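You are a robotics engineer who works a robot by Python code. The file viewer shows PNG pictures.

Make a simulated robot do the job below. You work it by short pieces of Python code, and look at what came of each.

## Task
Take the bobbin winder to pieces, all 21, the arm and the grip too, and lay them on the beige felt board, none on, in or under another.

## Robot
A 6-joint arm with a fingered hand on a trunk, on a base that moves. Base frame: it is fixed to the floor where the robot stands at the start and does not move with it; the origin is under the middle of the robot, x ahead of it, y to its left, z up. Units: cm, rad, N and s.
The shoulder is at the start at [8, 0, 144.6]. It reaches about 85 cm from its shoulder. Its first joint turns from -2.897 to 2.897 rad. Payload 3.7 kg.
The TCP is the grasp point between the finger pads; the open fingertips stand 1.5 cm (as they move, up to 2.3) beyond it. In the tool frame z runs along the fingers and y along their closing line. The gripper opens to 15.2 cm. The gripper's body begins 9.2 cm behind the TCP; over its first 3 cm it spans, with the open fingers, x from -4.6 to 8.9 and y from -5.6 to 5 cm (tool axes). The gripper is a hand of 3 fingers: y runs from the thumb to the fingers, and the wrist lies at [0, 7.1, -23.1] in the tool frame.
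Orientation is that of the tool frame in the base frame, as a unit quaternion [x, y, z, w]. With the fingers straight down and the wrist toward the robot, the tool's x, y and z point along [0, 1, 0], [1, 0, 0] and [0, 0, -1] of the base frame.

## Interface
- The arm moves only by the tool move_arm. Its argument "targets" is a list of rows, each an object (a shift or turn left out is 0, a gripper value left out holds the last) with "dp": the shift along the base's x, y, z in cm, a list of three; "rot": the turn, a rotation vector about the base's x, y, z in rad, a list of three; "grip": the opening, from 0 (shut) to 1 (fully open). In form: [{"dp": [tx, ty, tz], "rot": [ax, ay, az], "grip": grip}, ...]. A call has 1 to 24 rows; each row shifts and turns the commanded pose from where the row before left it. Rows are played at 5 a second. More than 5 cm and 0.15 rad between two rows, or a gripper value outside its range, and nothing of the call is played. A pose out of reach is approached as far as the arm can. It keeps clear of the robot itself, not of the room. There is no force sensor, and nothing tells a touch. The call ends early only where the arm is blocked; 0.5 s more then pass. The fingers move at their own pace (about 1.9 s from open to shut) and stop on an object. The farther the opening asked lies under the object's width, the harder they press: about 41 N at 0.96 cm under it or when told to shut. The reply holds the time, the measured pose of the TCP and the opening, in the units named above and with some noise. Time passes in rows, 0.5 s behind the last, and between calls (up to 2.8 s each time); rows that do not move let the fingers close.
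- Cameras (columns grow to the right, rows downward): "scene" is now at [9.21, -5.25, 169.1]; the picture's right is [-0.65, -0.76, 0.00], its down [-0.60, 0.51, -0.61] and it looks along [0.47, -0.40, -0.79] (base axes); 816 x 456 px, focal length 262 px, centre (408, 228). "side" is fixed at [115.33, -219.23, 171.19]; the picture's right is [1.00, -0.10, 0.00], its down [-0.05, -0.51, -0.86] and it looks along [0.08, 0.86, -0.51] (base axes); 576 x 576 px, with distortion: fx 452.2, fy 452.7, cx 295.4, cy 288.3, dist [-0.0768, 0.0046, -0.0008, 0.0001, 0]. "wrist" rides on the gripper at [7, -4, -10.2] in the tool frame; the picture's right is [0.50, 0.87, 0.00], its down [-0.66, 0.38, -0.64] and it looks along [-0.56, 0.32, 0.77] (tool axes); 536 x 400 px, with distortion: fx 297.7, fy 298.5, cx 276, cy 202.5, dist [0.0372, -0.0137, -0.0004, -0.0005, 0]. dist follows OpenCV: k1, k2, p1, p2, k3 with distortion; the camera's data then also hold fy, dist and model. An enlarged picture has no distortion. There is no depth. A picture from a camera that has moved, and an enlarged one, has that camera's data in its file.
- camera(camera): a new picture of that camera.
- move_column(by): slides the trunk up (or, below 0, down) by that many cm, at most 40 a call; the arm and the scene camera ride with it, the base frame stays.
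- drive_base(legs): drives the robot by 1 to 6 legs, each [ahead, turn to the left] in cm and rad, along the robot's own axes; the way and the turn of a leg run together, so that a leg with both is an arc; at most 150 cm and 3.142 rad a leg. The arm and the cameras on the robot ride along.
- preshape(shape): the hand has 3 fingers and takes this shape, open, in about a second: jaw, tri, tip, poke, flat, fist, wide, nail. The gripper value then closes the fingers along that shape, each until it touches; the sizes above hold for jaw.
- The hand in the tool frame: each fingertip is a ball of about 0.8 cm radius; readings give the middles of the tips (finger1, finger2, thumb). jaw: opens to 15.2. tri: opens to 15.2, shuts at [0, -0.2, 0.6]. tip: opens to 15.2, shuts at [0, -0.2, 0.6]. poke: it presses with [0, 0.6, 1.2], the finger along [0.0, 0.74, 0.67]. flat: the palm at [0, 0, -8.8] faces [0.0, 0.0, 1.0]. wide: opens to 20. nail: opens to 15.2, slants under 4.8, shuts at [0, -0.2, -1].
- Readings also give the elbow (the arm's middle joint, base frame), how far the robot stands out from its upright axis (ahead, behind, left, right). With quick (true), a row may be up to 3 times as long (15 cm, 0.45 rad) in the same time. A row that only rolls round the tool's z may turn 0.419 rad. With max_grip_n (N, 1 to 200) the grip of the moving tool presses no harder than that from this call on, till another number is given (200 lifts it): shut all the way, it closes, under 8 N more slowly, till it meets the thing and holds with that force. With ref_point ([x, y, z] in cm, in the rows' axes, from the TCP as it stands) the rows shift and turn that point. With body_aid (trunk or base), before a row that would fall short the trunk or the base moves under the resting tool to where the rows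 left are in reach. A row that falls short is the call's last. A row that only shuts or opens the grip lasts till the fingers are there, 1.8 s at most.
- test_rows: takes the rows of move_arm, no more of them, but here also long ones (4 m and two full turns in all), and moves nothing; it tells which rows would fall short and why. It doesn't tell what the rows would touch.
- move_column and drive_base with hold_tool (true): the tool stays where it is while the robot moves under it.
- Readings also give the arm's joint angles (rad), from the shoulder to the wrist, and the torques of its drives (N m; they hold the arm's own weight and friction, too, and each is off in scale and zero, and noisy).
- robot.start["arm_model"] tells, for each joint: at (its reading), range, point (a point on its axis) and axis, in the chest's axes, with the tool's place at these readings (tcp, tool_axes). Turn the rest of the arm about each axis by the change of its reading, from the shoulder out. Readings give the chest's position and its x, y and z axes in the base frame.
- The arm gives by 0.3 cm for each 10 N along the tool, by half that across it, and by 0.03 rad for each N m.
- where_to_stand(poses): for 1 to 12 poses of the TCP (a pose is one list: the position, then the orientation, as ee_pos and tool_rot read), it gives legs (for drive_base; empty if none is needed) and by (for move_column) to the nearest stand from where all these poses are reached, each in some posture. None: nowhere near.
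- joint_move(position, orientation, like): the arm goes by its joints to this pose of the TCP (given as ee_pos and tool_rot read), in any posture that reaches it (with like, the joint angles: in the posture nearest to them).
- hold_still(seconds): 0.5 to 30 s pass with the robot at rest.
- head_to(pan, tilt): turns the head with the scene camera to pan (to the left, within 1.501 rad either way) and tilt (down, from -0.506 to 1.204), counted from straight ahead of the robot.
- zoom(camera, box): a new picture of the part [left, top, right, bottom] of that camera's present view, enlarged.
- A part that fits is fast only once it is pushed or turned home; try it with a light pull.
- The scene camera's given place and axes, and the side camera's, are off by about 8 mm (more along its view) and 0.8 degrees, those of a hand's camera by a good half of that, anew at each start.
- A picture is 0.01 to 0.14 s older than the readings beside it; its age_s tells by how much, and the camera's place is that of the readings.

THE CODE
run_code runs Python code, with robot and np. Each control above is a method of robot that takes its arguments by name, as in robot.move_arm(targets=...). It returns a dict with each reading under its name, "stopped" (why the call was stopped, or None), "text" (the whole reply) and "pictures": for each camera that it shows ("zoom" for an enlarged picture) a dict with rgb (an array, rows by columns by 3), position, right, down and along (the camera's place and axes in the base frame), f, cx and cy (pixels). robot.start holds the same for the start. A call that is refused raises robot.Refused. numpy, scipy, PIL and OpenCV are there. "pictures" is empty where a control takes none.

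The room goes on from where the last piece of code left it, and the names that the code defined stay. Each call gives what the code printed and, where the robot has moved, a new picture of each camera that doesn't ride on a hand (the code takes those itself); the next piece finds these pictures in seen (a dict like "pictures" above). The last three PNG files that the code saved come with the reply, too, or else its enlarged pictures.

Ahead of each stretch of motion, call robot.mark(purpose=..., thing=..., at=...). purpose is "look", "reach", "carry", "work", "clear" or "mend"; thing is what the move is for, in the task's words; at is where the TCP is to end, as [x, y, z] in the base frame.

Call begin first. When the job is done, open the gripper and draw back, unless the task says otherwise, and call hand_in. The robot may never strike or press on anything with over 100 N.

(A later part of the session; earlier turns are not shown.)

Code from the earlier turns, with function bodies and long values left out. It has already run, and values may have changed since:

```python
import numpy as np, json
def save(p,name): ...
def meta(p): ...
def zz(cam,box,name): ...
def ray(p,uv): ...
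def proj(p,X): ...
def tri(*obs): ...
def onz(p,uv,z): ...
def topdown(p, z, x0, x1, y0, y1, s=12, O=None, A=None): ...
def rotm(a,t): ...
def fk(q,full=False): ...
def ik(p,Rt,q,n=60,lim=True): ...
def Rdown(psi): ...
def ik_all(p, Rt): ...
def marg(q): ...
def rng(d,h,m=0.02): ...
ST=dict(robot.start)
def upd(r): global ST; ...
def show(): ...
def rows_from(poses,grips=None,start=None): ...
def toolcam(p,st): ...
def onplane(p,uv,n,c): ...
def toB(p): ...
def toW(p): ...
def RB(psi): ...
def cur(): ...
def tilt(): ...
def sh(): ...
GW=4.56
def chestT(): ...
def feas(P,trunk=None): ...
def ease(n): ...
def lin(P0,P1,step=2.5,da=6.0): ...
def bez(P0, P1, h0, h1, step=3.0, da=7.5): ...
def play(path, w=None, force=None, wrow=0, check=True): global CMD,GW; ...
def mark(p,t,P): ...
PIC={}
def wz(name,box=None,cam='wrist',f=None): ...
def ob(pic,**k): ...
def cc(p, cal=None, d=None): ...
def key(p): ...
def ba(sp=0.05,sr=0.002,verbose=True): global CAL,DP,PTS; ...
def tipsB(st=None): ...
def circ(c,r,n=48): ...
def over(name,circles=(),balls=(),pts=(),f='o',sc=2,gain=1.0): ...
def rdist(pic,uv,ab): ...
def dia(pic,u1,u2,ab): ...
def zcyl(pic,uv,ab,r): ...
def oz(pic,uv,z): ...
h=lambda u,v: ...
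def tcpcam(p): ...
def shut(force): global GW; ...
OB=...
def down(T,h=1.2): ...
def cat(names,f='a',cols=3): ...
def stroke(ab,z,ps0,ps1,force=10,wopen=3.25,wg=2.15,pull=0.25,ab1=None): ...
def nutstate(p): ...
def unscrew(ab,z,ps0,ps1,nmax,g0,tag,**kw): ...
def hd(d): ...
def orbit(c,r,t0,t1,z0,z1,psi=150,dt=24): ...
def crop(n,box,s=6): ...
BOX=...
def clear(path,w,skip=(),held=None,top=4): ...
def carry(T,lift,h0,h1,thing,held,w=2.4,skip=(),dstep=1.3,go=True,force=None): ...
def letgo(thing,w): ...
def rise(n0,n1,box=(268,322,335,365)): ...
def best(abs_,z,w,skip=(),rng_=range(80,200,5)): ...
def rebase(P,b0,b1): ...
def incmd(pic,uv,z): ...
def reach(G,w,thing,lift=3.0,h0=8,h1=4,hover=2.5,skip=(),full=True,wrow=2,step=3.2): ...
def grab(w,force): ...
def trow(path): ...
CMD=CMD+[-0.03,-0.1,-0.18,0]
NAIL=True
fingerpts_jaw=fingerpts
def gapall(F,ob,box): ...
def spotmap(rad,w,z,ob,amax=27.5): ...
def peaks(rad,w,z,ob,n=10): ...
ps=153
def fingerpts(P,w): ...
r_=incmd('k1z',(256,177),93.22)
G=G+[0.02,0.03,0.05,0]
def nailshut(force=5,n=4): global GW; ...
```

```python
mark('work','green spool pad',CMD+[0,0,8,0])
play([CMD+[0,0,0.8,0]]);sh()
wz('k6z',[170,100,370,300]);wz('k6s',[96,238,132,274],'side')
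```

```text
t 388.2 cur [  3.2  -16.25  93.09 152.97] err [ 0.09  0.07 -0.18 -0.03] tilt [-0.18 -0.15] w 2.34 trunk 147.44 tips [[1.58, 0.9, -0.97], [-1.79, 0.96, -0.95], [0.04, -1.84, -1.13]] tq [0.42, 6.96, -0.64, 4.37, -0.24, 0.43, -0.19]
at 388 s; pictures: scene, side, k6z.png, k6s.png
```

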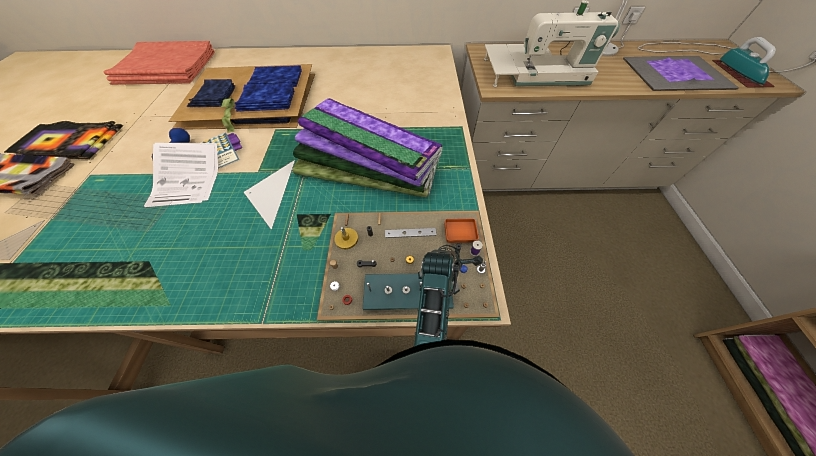

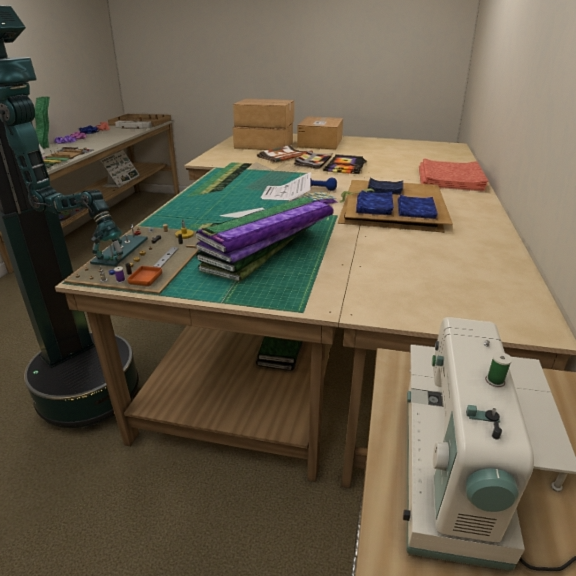

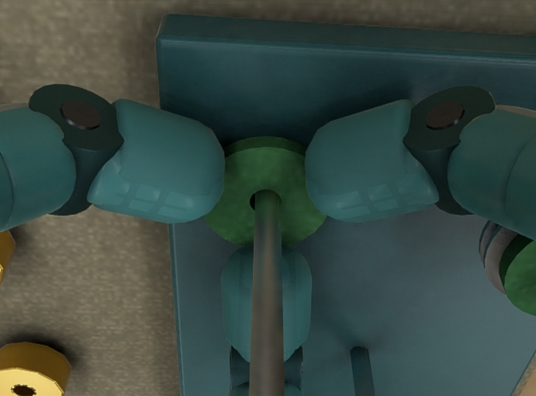

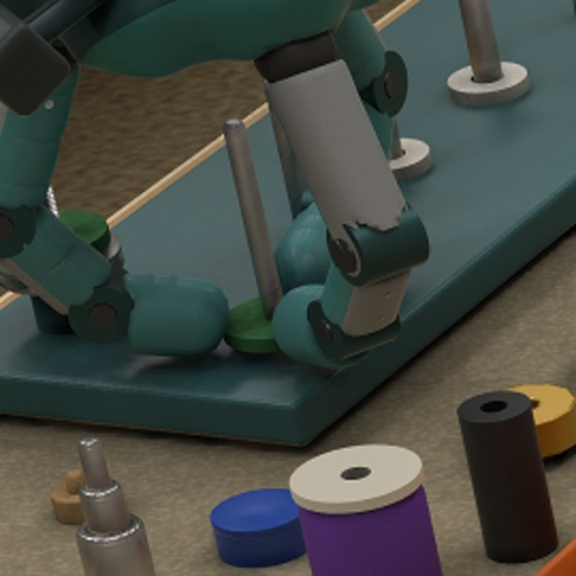

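```python
play(lin(CMD,CMD+[0,0,6.9,0],0.8));sh()
wz('k7z',[170,100,370,300]);wz('k7s',[88,222,128,262],'side')
```

```text
t 390.4 cur [  2.98 -16.27 100.1  152.97] err [-0.13  0.05 -0.07 -0.03] tilt [-0.18 -0.15] w 2.29 trunk 147.44 tips [[1.58, 0.9, -0.97], [-1.79, 0.96, -0.95], [0.02, -1.95, -0.99]] tq [0.27, 7.35, -0.53, 4.64, -0.18, 0.43, -0.25]
at 390 s; pictures: scene, side, k7z.png, k7s.png
```

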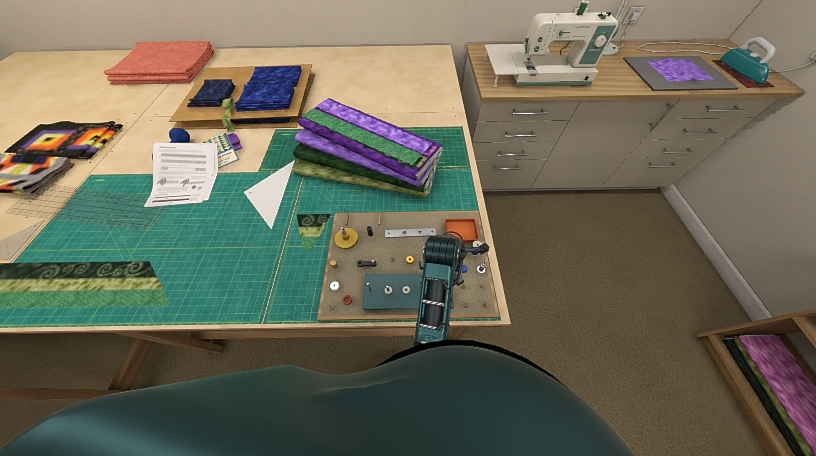

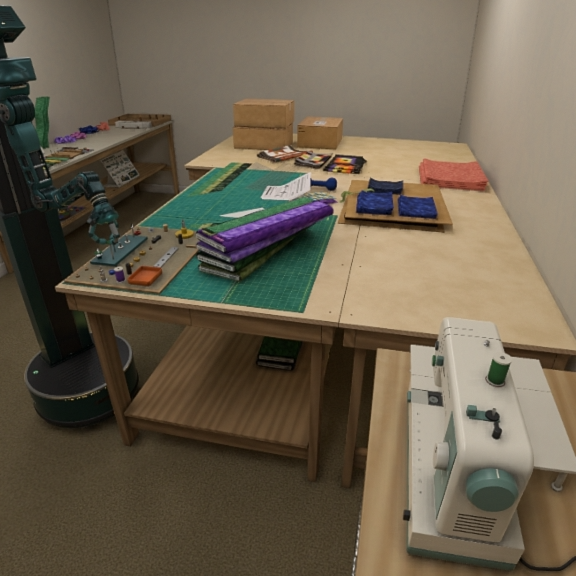

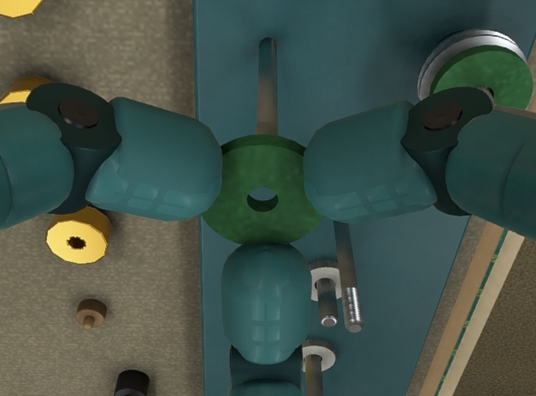

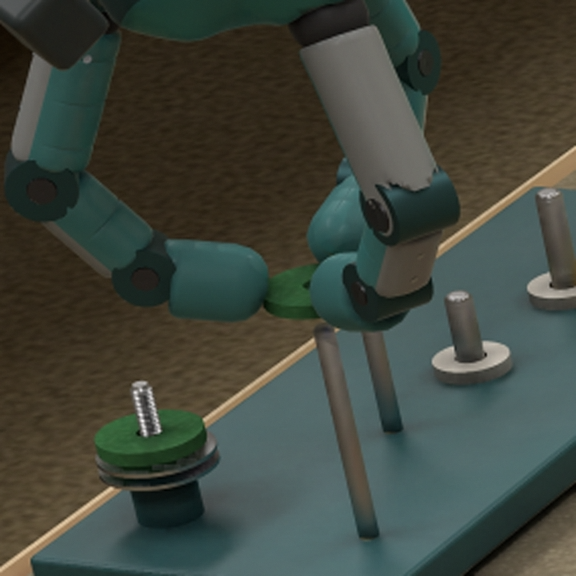

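```python
del OB['pad']
ob2=dict(OB)
def local(c,rad,w,ob_,z=91.15,R_=1.6):
    C,g,ps=spotmap(rad+0.5,w,z,ob_);m=np.linalg.norm(C-c,axis=1)<=R_
    if not m.any():print(c,'none');return
    i=np.argmax(np.where(m,g-0.05*np.linalg.norm(C-c,axis=1),-9));print(c,'->',C[i],round(g[i],2),ps[i],round(feas(np.r_[C[i],z,ps[i]]),2));return np.r_[C[i],z,ps[i]]
SP={}
for n,c,rad,w in[('pad',(15.8,-9.7),1.47,3.7),('green',(15.5,-4.2),1.45,3.7),('disc1',(15,1.2),1.62,4.0),('disc2',(15,6.5),1.62,4.0),('w1',(11.7,14.2),1.15,3.1),('w2',(3,12.5),1.15,3.1)]:
    SP[n]=local(np.array(c),rad,w,ob2)
    if SP[n] is not None:ob2[n]=(SP[n][0],SP[n][1],rad,91.68)
local(np.array([-1.5,-27]),1.15,3.1,ob2)
```

```text
[15.8 -9.7] -> [15.5 -9. ] 0.54 130 0.8
[15.5 -4.2] -> [14.5 -3. ] 0.96 130 0.72
[15.   1.2] -> [15.   2.5] 1.15 125 0.65
[15.   6.5] -> [13.5  7. ] 0.02 170 0.55
[11.7 14.2] -> [11.5 14.5] 1.52 130 0.6
[ 3.  12.5] -> [ 4.  11.5] 0.64 135 0.45
[ -1.5 -27. ] -> [ -1.5 -27.5] 0.39 90 0.56
at 390 s; pictures: none, as the robot has not moved
```

```python
T=np.array([15.6,-9.2,91.2,128]);print(clear([T],3.7))
carry(T,0,2.5,11,'green spool pad',(1.5,0.0),w=2.3)
mark('clear','green spool pad',CMD+[0,0,3,0]);play([CMD.copy(),CMD.copy(),CMD+[0,0,0.15,0]],w=[3.0,3.7,None]);sh()
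OB['pad']=(T[0],T[1],1.47,91.68)
wz('k8z',[150,80,390,300]);wz('k8s',[120,240,170,280],'side')
```

```text
[('nutR', 0.5), ('bridge', 0.6), ('nutL', 0.61), ('plate', 3.8)]
carry [('nutR', 0.55), ('nutL', 0.65), ('bridge', 0.93), ('pin', 2.19)] 10 0.23
t 392.9 cur [ 15.6   -9.15  91.17 128.15] err [-0.    0.05 -0.03  0.15] tilt [-0.2  -0.11] w 2.25 trunk 147.44 tips [[1.58, 0.9, -0.97], [-1.79, 0.96, -0.95], [0.02, -1.95, -0.99]] tq [0.37, 11.33, -0.66, 4.25, -0.51, 0.16, -0.2]
t 394.6 cur [ 15.76  -9.07  91.27 128.15] err [ 0.16  0.13 -0.08  0.15] tilt [-0.2  -0.11] w 3.59 trunk 147.44 tips [[2.28, 1.22, -0.99], [-2.29, 1.35, -1.07], [0.0, -2.72, -0.98]] tq [0.22, 11.7, -0.73, 4.59, -0.48, 0.11, -0.22]
at 395 s; pictures: scene, side, k8z.png, k8s.png
```

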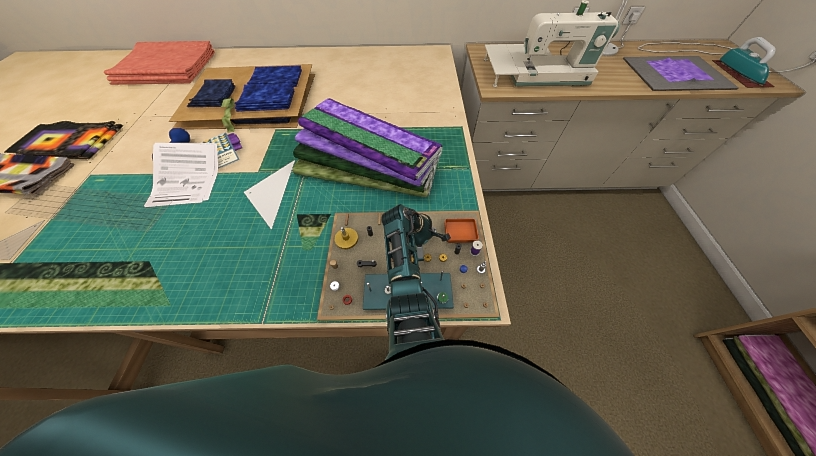

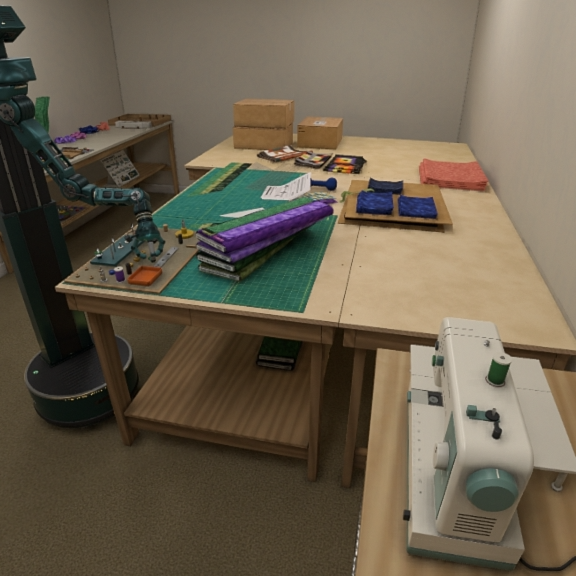

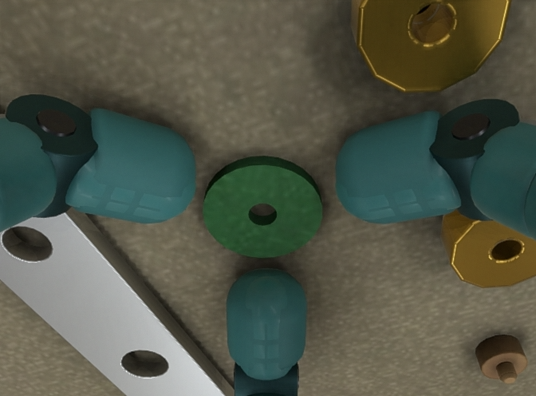

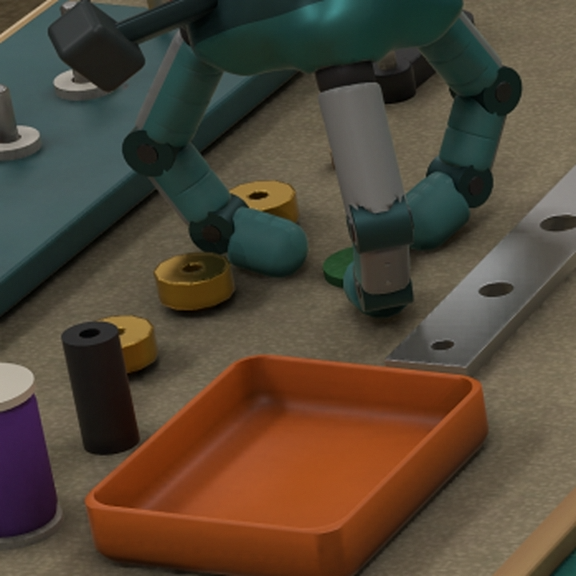

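```python
st_=np.array([-3.1,-16.15])
best([tuple(st_)],94.85,4.2,skip=('tens','studT'),rng_=range(90,160,4))
reach(np.r_[st_,94.95,148],4.2,'green tension felt',lift=3.0,h0=11,h1=5,hover=3.0,skip=('tens','studT'),wrow=3)
wz('m0z',[170,100,370,300]);wz('m0s',[84,236,116,268],'side');print(tcpcam(PIC['m0z']),tipsB())
over('m0s',circles=[((st_[0],st_[1],95.55),1.45),((st_[0],st_[1],94.95),1.62)],balls=tipsB(),f='a',gain=1.5)
```

```text
-3.1 -16.15 [(('studR', 2.12), 94), (('studR', 1.71), 98), (('pin', 1.7), 150)]
reach [('pin', 1.61), ('studR', 1.72), ('nutR', 2.32), ('nutL', 2.36)] [('studR', 1.62), ('pin', 1.91), ('plate', 2.35), ('p3', 4.74)] 0.21
t 398.1 cur [ -3.18 -16.13  94.95 147.67] err [-0.08  0.02  0.   -0.33] tilt [-0.18 -0.14] w 4.03 trunk 147.44 tips [[2.5, 1.48, -0.96], [-2.53, 1.53, -0.94], [0.03, -2.9, -1.0]] tq [0.12, 3.83, -0.76, 4.41, -0.33, 0.55, -0.14]
[ -3.03 -16.28  95.07 147.72] [[ -5.76 -17.45  95.92]
 [ -3.12 -13.17  95.88]
 [ -0.74 -17.7   95.95]]
at 398 s; pictures: scene, side, m0z.png, m0s.png, a.png
```

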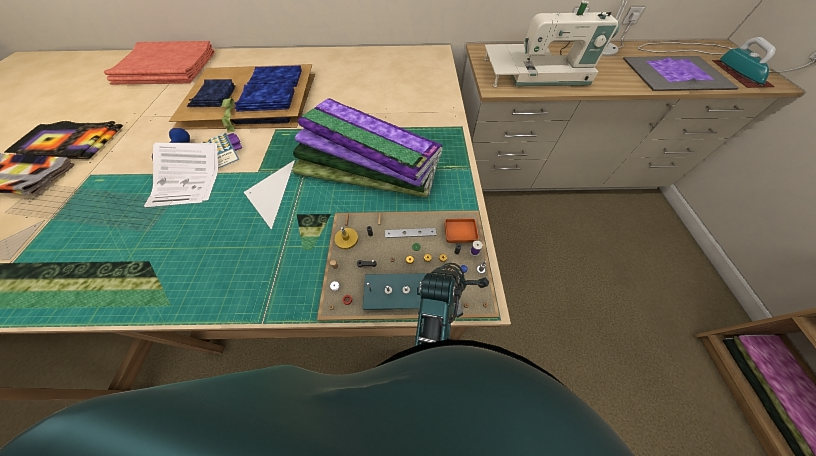

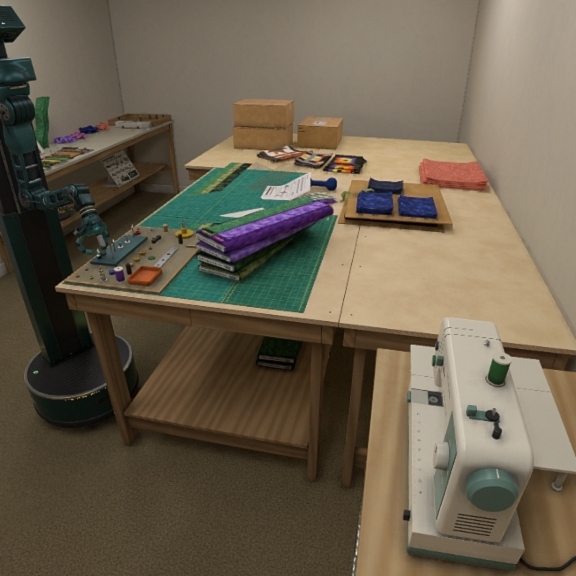

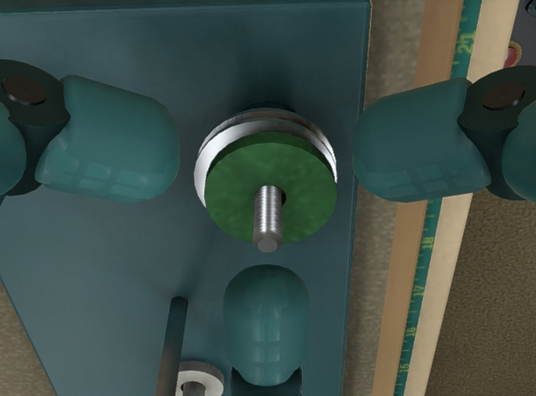

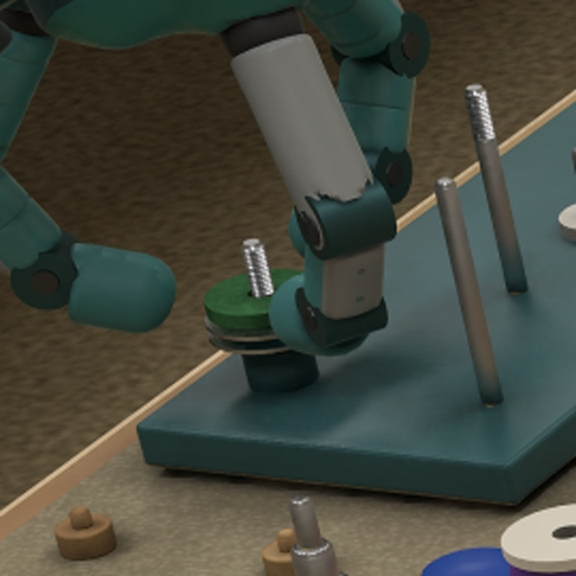

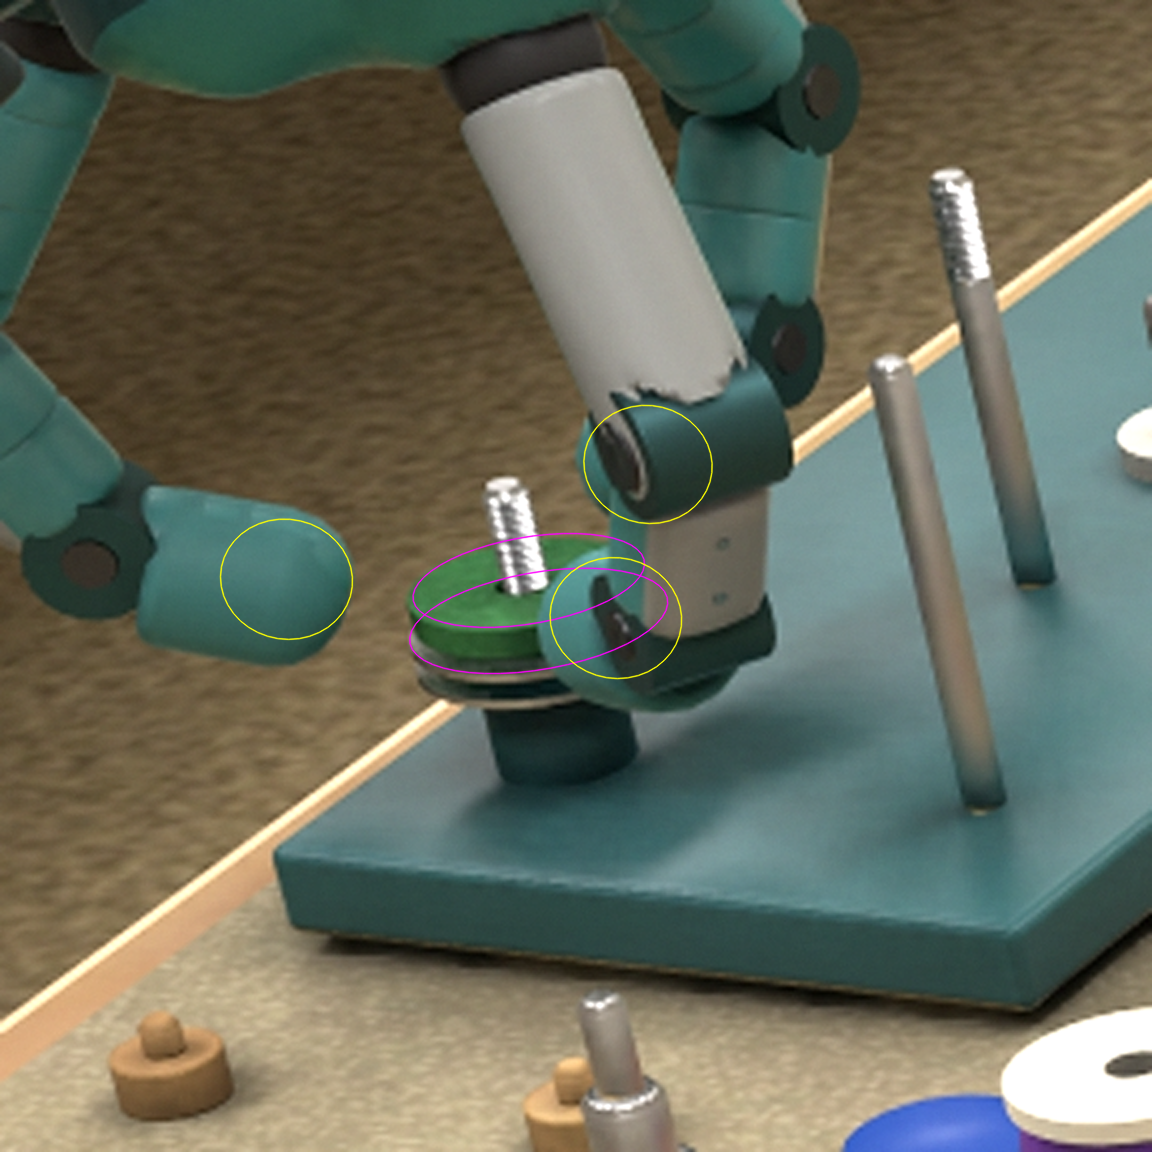

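```python
play([CMD+[0.02,0,-0.13,0]]);nailshut()
wz('m1z',[170,100,370,300])
mark('work','green tension felt',CMD+[0,0,3,0])
play([CMD+[0,0,0.8,0]]);sh()
wz('m2z',[170,100,370,300]);wz('m2s',[84,236,116,268],'side')
```

```text
t 400.6 cur [ -3.22 -16.17  94.9  147.67] err [-0.14 -0.02  0.08 -0.33] tilt [-0.11 -0.23] w 2.37 trunk 147.44 tips [[1.56, 0.8, -1.06], [-1.74, 0.99, -1.01], [-0.06, -2.0, -1.0]] tq [0.15, 3.83, -0.67, 4.04, -0.11, 0.53, -0.11]
t 401.3 cur [ -3.2  -16.1   95.58 148.28] err [-0.12  0.05 -0.04  0.28] tilt [-0.25 -0.05] w 2.3 trunk 147.44 tips [[1.56, 0.8, -1.06], [-1.74, 0.99, -1.01], [-0.06, -2.0, -1.0]] tq [0.31, 5.7, -0.73, 5.05, -0.05, 0.87, -0.11]
at 401 s; pictures: scene, side, m1z.png, m2z.png, m2s.png
```

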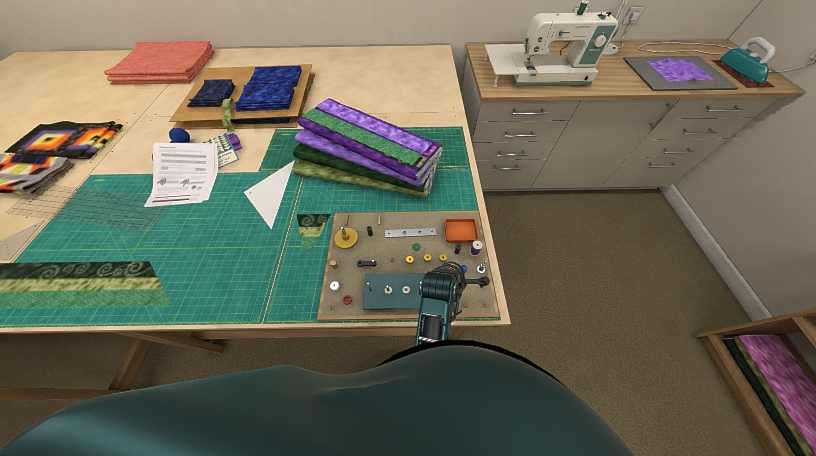

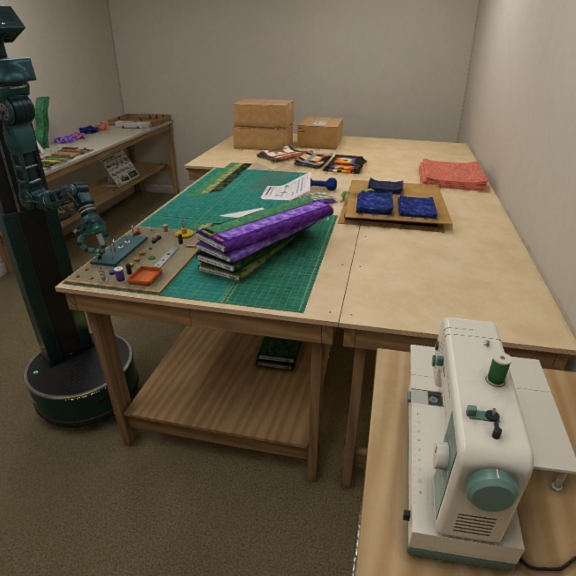

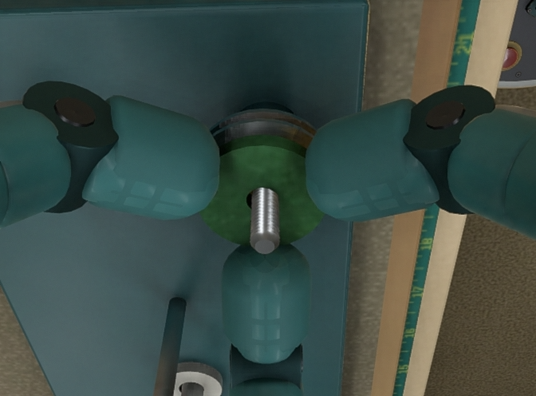

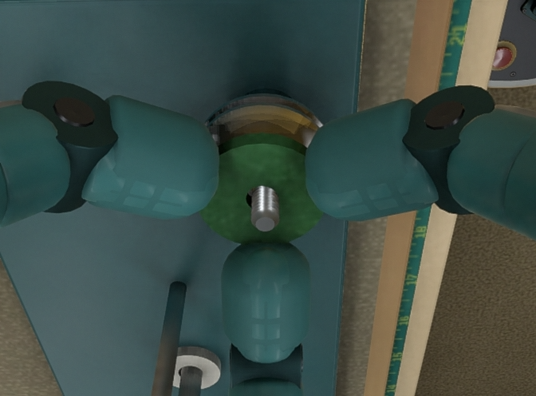

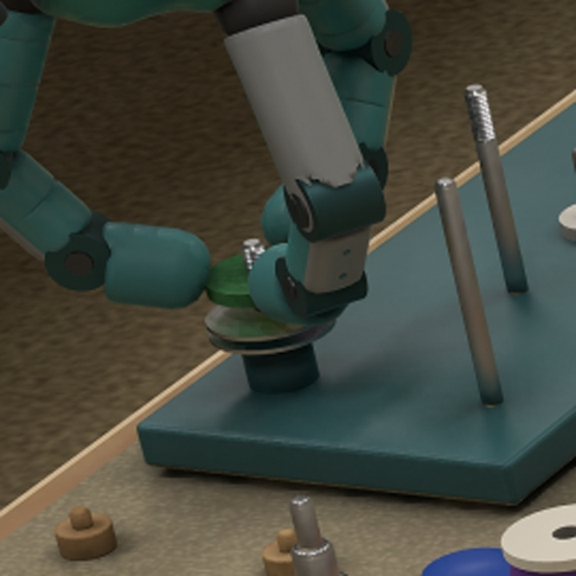

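```python
play(lin(CMD,CMD+[-0.05,0,2.1,0],0.7));sh();assert ST['width']>2.0
wz('m3z',[170,100,370,300])
OB['tens']=(-3.1,-16.15,1.62,95.15)
T=np.array([15,-3.5,91.2,126]);print(clear([T],3.7))
carry(T,1.2,6,13,'green tension felt',(1.5,0.0),w=2.3,skip=('studT','tens'))
wz('m4z',[170,100,370,300])
mark('clear','green tension felt',CMD+[0,0,3,0]);play([CMD.copy(),CMD.copy(),CMD+[0,0,0.15,0]],w=[3.0,3.7,None]);sh()
OB['green']=(T[0],T[1],1.47,91.72)
wz('m5z',[150,80,390,300])
```

```text
t 402.5 cur [ -3.1  -16.21  97.72 148.14] err [ 0.03 -0.06  0.    0.14] tilt [-0.02 -0.16] w 2.35 trunk 147.44 tips [[1.56, 0.8, -1.06], [-1.74, 0.99, -1.01], [-0.06, -2.0, -1.0]] tq [0.24, 4.71, -0.68, 4.56, -0.23, 0.4, -0.23]
[('pad', 0.73), ('nutL', 0.76), ('bridge', 1.19), ('p1', 1.28)]
carry [('nutL', 0.8), ('pad', 0.89), ('p1', 1.29), ('bridge', 1.55)] 14 0.2
t 405.8 cur [ 15.    -3.52  91.32 125.93] err [-0.   -0.02  0.12 -0.07] tilt [-0.41 -0.2 ] w 2.3 trunk 147.44 tips [[1.56, 0.98, -0.86], [-1.74, 0.99, -1.01], [0.04, -2.11, -1.05]] tq [0.0, 11.8, -0.68, 4.17, -0.52, -0.03, -0.24]
t 407.8 cur [ 15.04  -3.56  91.34 125.93] err [ 0.04 -0.06 -0.01 -0.07] tilt [-0.46 -0.36] w 3.45 trunk 147.44 tips [[2.33, 1.33, -0.94], [-2.31, 1.3, -1.04], [0.0, -2.63, -0.99]] tq [0.4, 12.03, -0.7, 4.45, -0.56, 0.04, -0.22]
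at 408 s; pictures: scene, side, m3z.png, m4z.png, m5z.png
```

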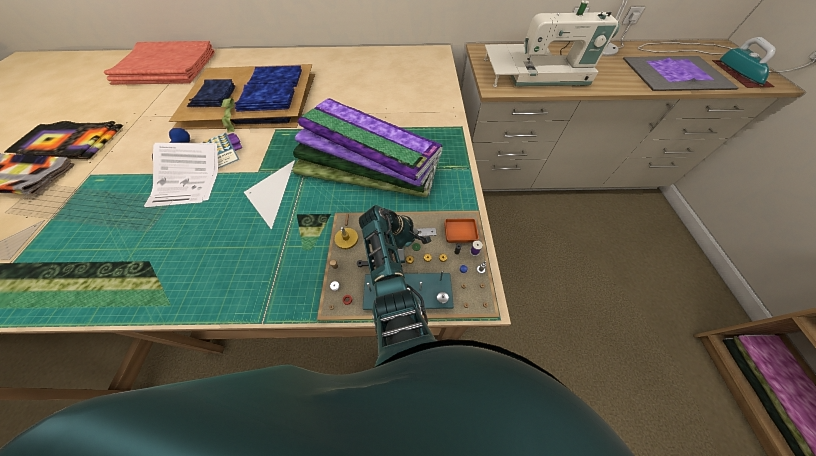

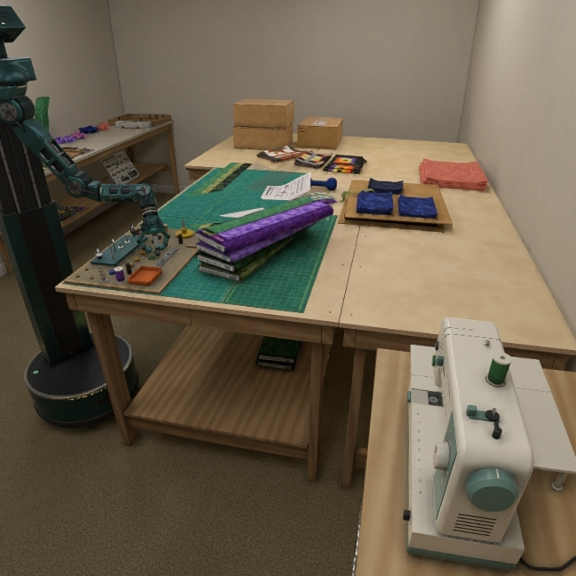

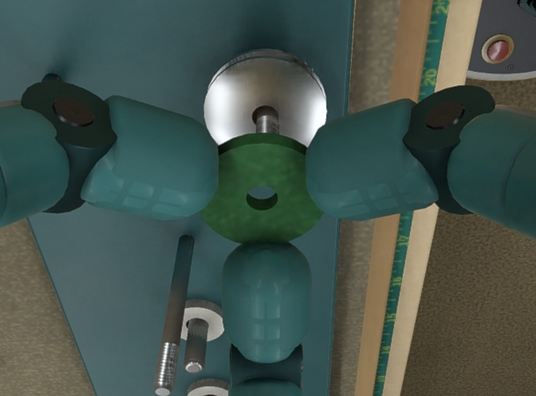

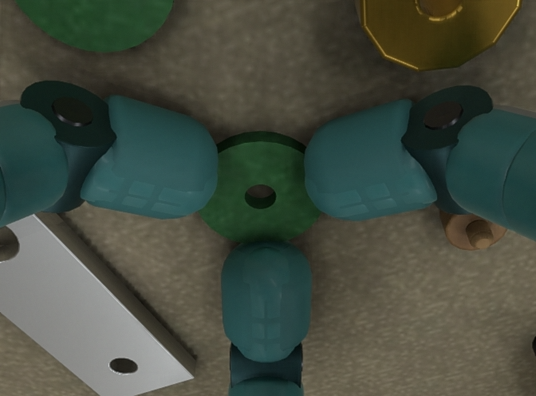

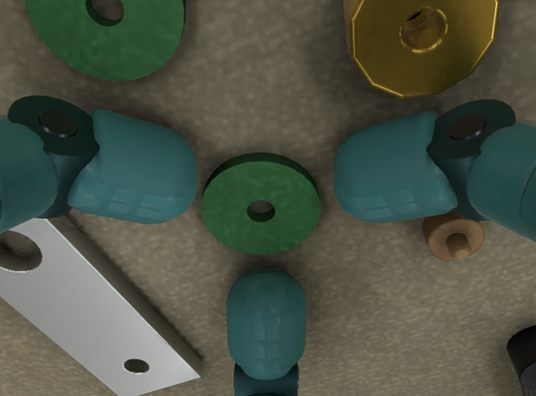

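```python
print(CMD); sh()
print(OB); print(BOX)
```

```text
[ 15.    -3.5   91.35 126.  ]
t 407.8 cur [ 15.04  -3.56  91.34 125.93] err [ 0.04 -0.06 -0.01 -0.07] tilt [-0.46 -0.36] w 3.45 trunk 147.44 tips [[2.33, 1.33, -0.94], [-2.31, 1.3, -1.04], [0.0, -2.63, -0.99]] tq [0.4, 12.03, -0.7, 4.45, -0.56, 0.04, -0.22]
{'grip': (9, 18, 1.1, 94.5), 'tens': (-3.1, -16.15, 1.62, 95.15), 'p1': (np.float64(11.070531830008207), np.float64(-0.9330492470184618), 0.7, 92.3), 'p2': (np.float64(-4.360771114641551), np.float64(17.105718611596345), 0.7, 92.3), 'p3': (np.float64(1.4802473504678386), np.float64(-23.445670234225798), 0.7, 92.3), 'p4': (np.float64(1.480211842109763), np.float64(-29.244884483832443), 0.7, 92.3), 'p5': (np.float64(-4.4870455434195815), np.float64(-23.459310889920655), 0.7, 92.3), 'p6': (np.float64(-4.501670059561891), np.float64(-29.217821113604536), 0.7, 92.3), 'arm': (9.5, 9.8, 1.15, 92.4), 'arm2': (9.6, 5.3, 0.9, 94.0), 'bobbin': (2.3, 17.3, 1.3, 92.5), 'studL': (0.1, 5.45, 0.3, 98.9), 'nutL': (10.6, -7, 1.3, 92.65), 'studR': (0.07, -9.8, 0.3, 98.95), 'nutR': (11.3, -12.6, 1.3, 92.65), 'pin': (3.15, -16.23, 0.3, 99.4), 'cap': (7.4, -24.3, 1.2, 92.5), 'spool': (13.6, -29, 1.6, 96.6), 'spacerR': (13.6, -22.8, 0.9, 95.7), 'studT': (-3.06, -16.2, 0.3, 96.95), 'nutT': (11, -17.8, 1.3, 92.7), 'spacerL': (21.3, 7.1, 0.9, 95.65), 'pinW': (0.1, 0, 0.4, 96.3), 'wash1': (0.1, 0, 1.15, 93.15), 'wheel': (19.45, 15.1, 4.0, 92.5), 'hub': (19.45, 15.1, 1.2, 94.5), 'shaft': (19.45, 15.1, 0.65, 99.0), 'tyre': (-2.5, 12.7, 1.45, 92.2), 'pinS': (0.11, -5.47, 0.4, 95.2), 'wash2': (0.11, -5.47, 1.15, 93.15), 'spindle': (7, -29.75, 0.8, 95.0), 'spindle2': (7, -29.75, 0.3, 97.4), 'pad': (np.float64(15.6), np.float64(-9.2), 1.47, 91.68), 'green': (np.float64(15.0), np.float64(-3.5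), 1.47, 91.72)}
{'plate': (-5.45, 5.6, -19.5, 7.6, 92.8), 'tray': (17.3, 27, -31.5, -20, 93.3), 'bar1': (24.8, 30, 15.5, 16.6, 92.2), 'bar2': (24.8, 30, 3.3, 4.4, 92.2), 'bridge': (19.8, 22.9, -16.6, 1.8, 91.7)}
at 408 s; pictures: none, as the robot has not moved
```

```python
wz('s0',[84,236,116,268],cam='side');wz('sc0',[315,205,505,325],cam='scene');wz('w0')
for T in [(15,2.5,91.2,125),(11.5,14.5,91.2,130),(4,11.5,91.2,135),(-1.5,-27.5,91.2,90)]:
    print(T,clear([np.array(T,float)],4.4),feas(np.array(T,float)))
best([(-3.08,-16.18)],94.4,4.4,skip=('tens','studT'))
best([(-3.08,-16.18)],94.05,4.4,skip=('tens','studT'))
```

```text
(15, 2.5, 91.2, 125) [('bridge', 1.08), ('green', 1.15), ('p1', 1.38), ('arm2', 1.39)] 0.6481763444136066
(11.5, 14.5, 91.2, 130) [('wheel', 1.49), ('grip', 1.69), ('arm', 2.31), ('bobbin', 3.15)] 0.600244812624521
(4, 11.5, 91.2, 135) [('arm', 0.6), ('tyre', 0.62), ('plate', 0.68), ('arm2', 0.73)] 0.4504359697025453
(-1.5, -27.5, 91.2, 90) [('p5', 0.34), ('p3', 0.35), ('p4', 1.73), ('p6', 1.74)] 0.5557717594371305
-3.08 -16.18 [(('plate', 1.8), 90), (('plate', 1.8), 95), (('studR', 1.72), 150)]
-3.08 -16.18 [(('plate', 1.45), 90), (('plate', 1.45), 95), (('plate', 1.45), 150)]
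at 408 s; pictures: s0.png, sc0.png, w0.png
```

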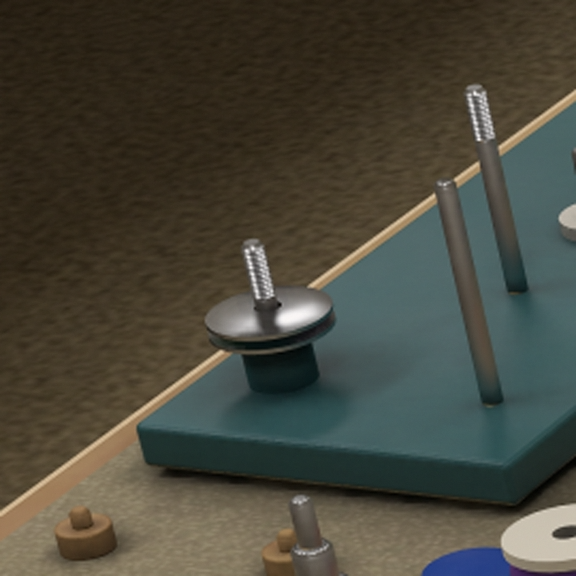

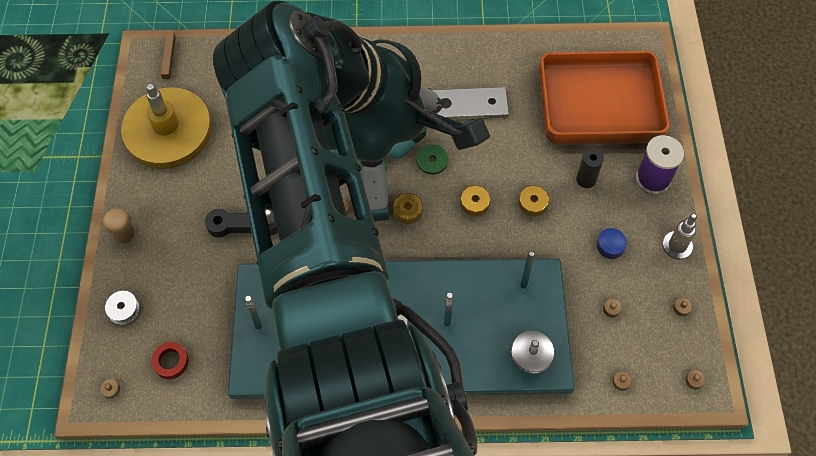

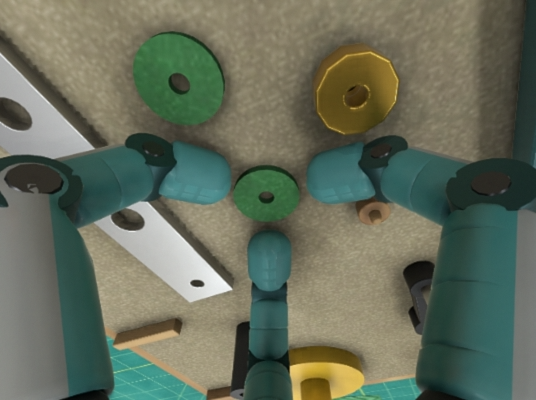

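```python
G=np.array([-3.1,-16.15,94.44,148.])
reach(G,4.3,'upper tension disc',lift=3,h0=11,h1=5,hover=1.6,skip=('tens','studT'),wrow=3,full=False)
wz('w1',[170,100,370,300]);wz('s1',[76,222,124,270],cam='side')
```

```text
reach [('pin', 0.04), ('studR', 0.38), ('studT', 1.44), ('tens', 1.51)] [('studR', 1.53), ('plate', 1.84), ('pin', 1.91), ('p3', 4.35)] 0.23
Traceback (most recent call last):
  File "code120", line 2, in <module>
    reach(G,4.3,'upper tension disc',lift=3,h0=11,h1=5,hover=1.6,skip=('tens','studT'),wrow=3,full=False)
    ~~~~~^^^^^^^^^^^^^^^^^^^^^^^^^^^^^^^^^^^^^^^^^^^^^^^^^^^^^^^^^^^^^^^^^^^^^^^^^^^^^^^^^^^^^^^^^^^^^^^^
  File "code78", line 8, in reach
    assert c1[0][1]>0.05 and c2[0][1]>-0.1
           ^^^^^^^^^^^^^^^^^^^^^^^^^^^^^^^
AssertionError
at 408 s; pictures: none, as the robot has not moved
```

```python
reach(G,4.3,'upper tension disc',lift=3,h0=11,h1=8,hover=1.6,skip=('tens','studT'),wrow=3,full=False)
wz('w1',[170,100,370,300]);wz('s1',[76,222,124,270],cam='side')
```

```text
reach [('pin', 0.92), ('studR', 1.24), ('tens', 1.51), ('studT', 1.75)] [('studR', 1.53), ('plate', 1.84), ('pin', 1.91), ('p3', 4.35)] 0.23
t 410.8 cur [ -3.16 -16.08  95.91 148.03] err [-0.06  0.07 -0.13  0.03] tilt [-0.25 -0.05] w 4.14 trunk 147.44 tips [[2.61, 1.52, -1.04], [-2.66, 1.51, -1.06], [0.09, -3.02, -1.07]] tq [-0.1, 3.88, -0.72, 4.91, -0.33, 0.4, -0.13]
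at 411 s; pictures: scene, side, w1.png, s1.png
```

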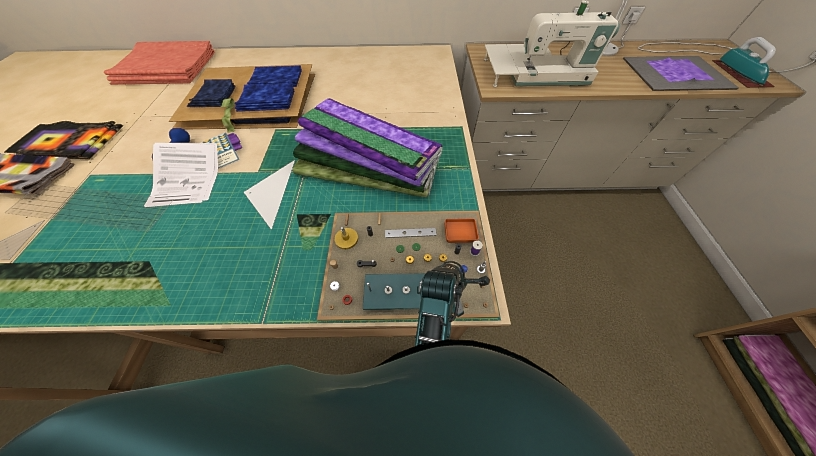

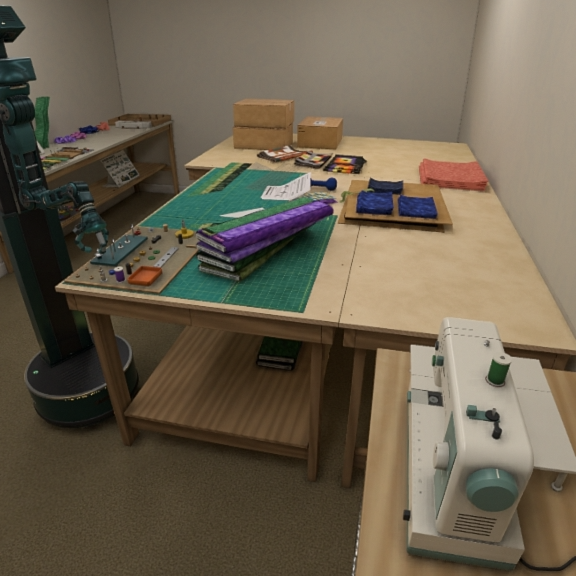

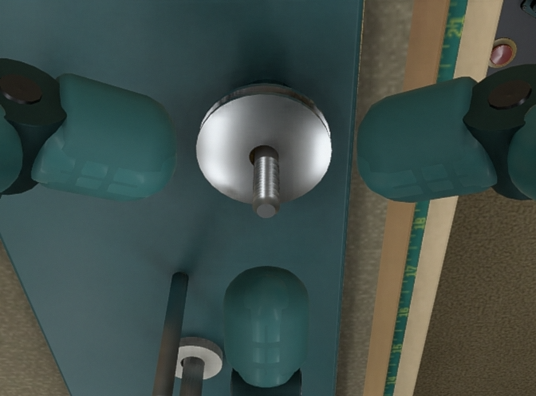

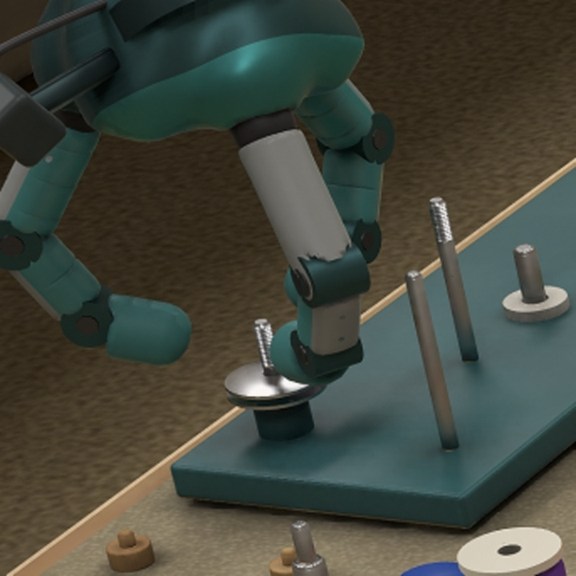

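```python
incmd('w1',(264,148),94.92); incmd('w1',(266,211),96.92); incmd('w1',(264,157),95.15)
print(tipsB())
```

```text
seen [ -2.95 -16.5   94.92] in cmd [ -3.02 -16.45  94.97]
seen [ -3.01 -16.29  96.92] in cmd [ -3.08 -16.24  96.97]
seen [ -2.95 -16.4   95.15] in cmd [ -3.02 -16.35  95.2 ]
[[ -5.83 -17.49  96.96]
 [ -3.03 -13.02  96.97]
 [ -0.64 -17.76  96.97]]
at 411 s; pictures: none, as the robot has not moved
```

```python
G=np.array([-3.06,-16.29,94.46,148.])
mark('reach','upper tension disc',G)
play([np.r_[G[:2],95.2,148.],G+[0,0,.2,0],G]);sh()
nailshut()
wz('w2',[170,100,370,300]);wz('s2',[84,236,116,268],cam='side')
```

```text
t 411.6 cur [ -3.14 -16.26  94.45 147.88] err [-0.08  0.03 -0.01 -0.12] tilt [-0.25 -0.05] w 4.14 trunk 147.44 tips [[2.61, 1.52, -1.04], [-2.66, 1.51, -1.06], [0.09, -3.02, -1.07]] tq [0.63, 3.73, -0.7, 4.6, -0.19, 0.55, -0.22]
t 413.4 cur [ -3.19 -16.31  94.61 148.03] err [-0.13 -0.02  0.15  0.03] tilt [-0.25 -0.05] w 2.71 trunk 147.57 tips [[1.71, 1.02, -0.99], [-1.91, 1.11, -0.94], [-0.04, -2.23, -1.11]] tq [0.59, 4.16, -0.68, 4.16, -0.53, 0.58, -0.27]
at 413 s; pictures: scene, side, w2.png, s2.png
```

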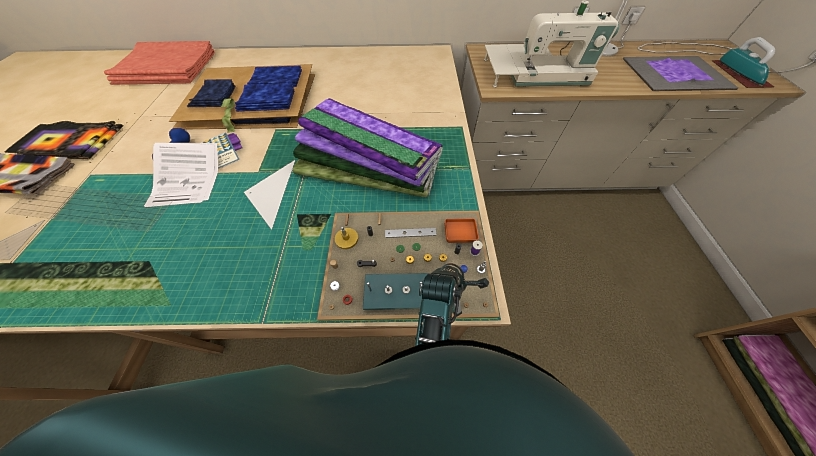

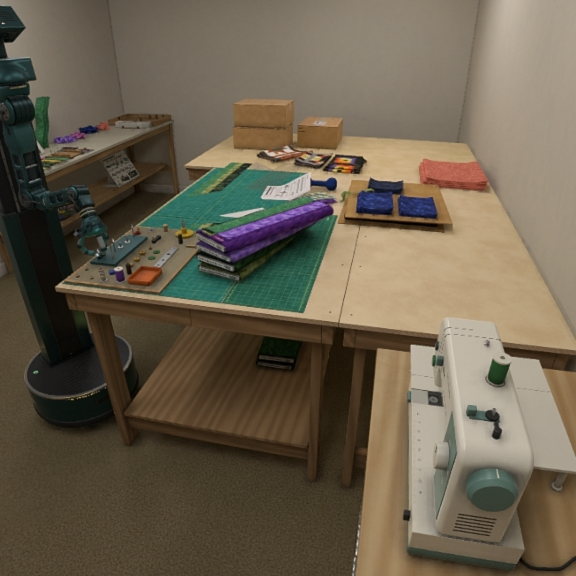

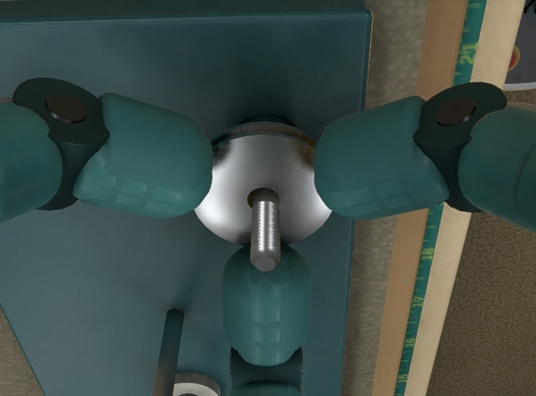

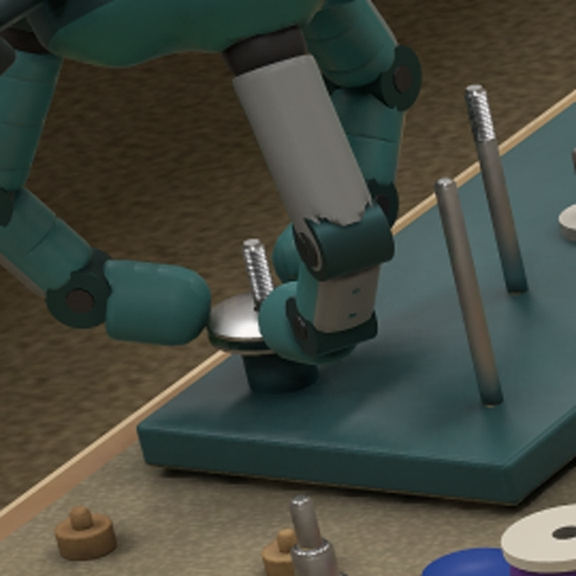

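```python
mark('carry','upper tension disc',CMD+[0,0,.8,0])
play([CMD+[0,0,.8,0]]);sh()
wz('w3',[170,100,370,300]);wz('s3',[84,236,116,268],cam='side')
```

```text
t 414.1 cur [ -3.2  -16.27  95.26 148.03] err [-0.14  0.02  0.    0.03] tilt [-0.5 -0.1] w 2.69 trunk 147.57 tips [[1.71, 1.02, -0.99], [-1.91, 1.11, -0.94], [0.02, -2.15, -1.02]] tq [1.07, 5.72, -0.71, 5.15, -0.74, 0.93, -0.34]
at 414 s; pictures: scene, side, w3.png, s3.png
```

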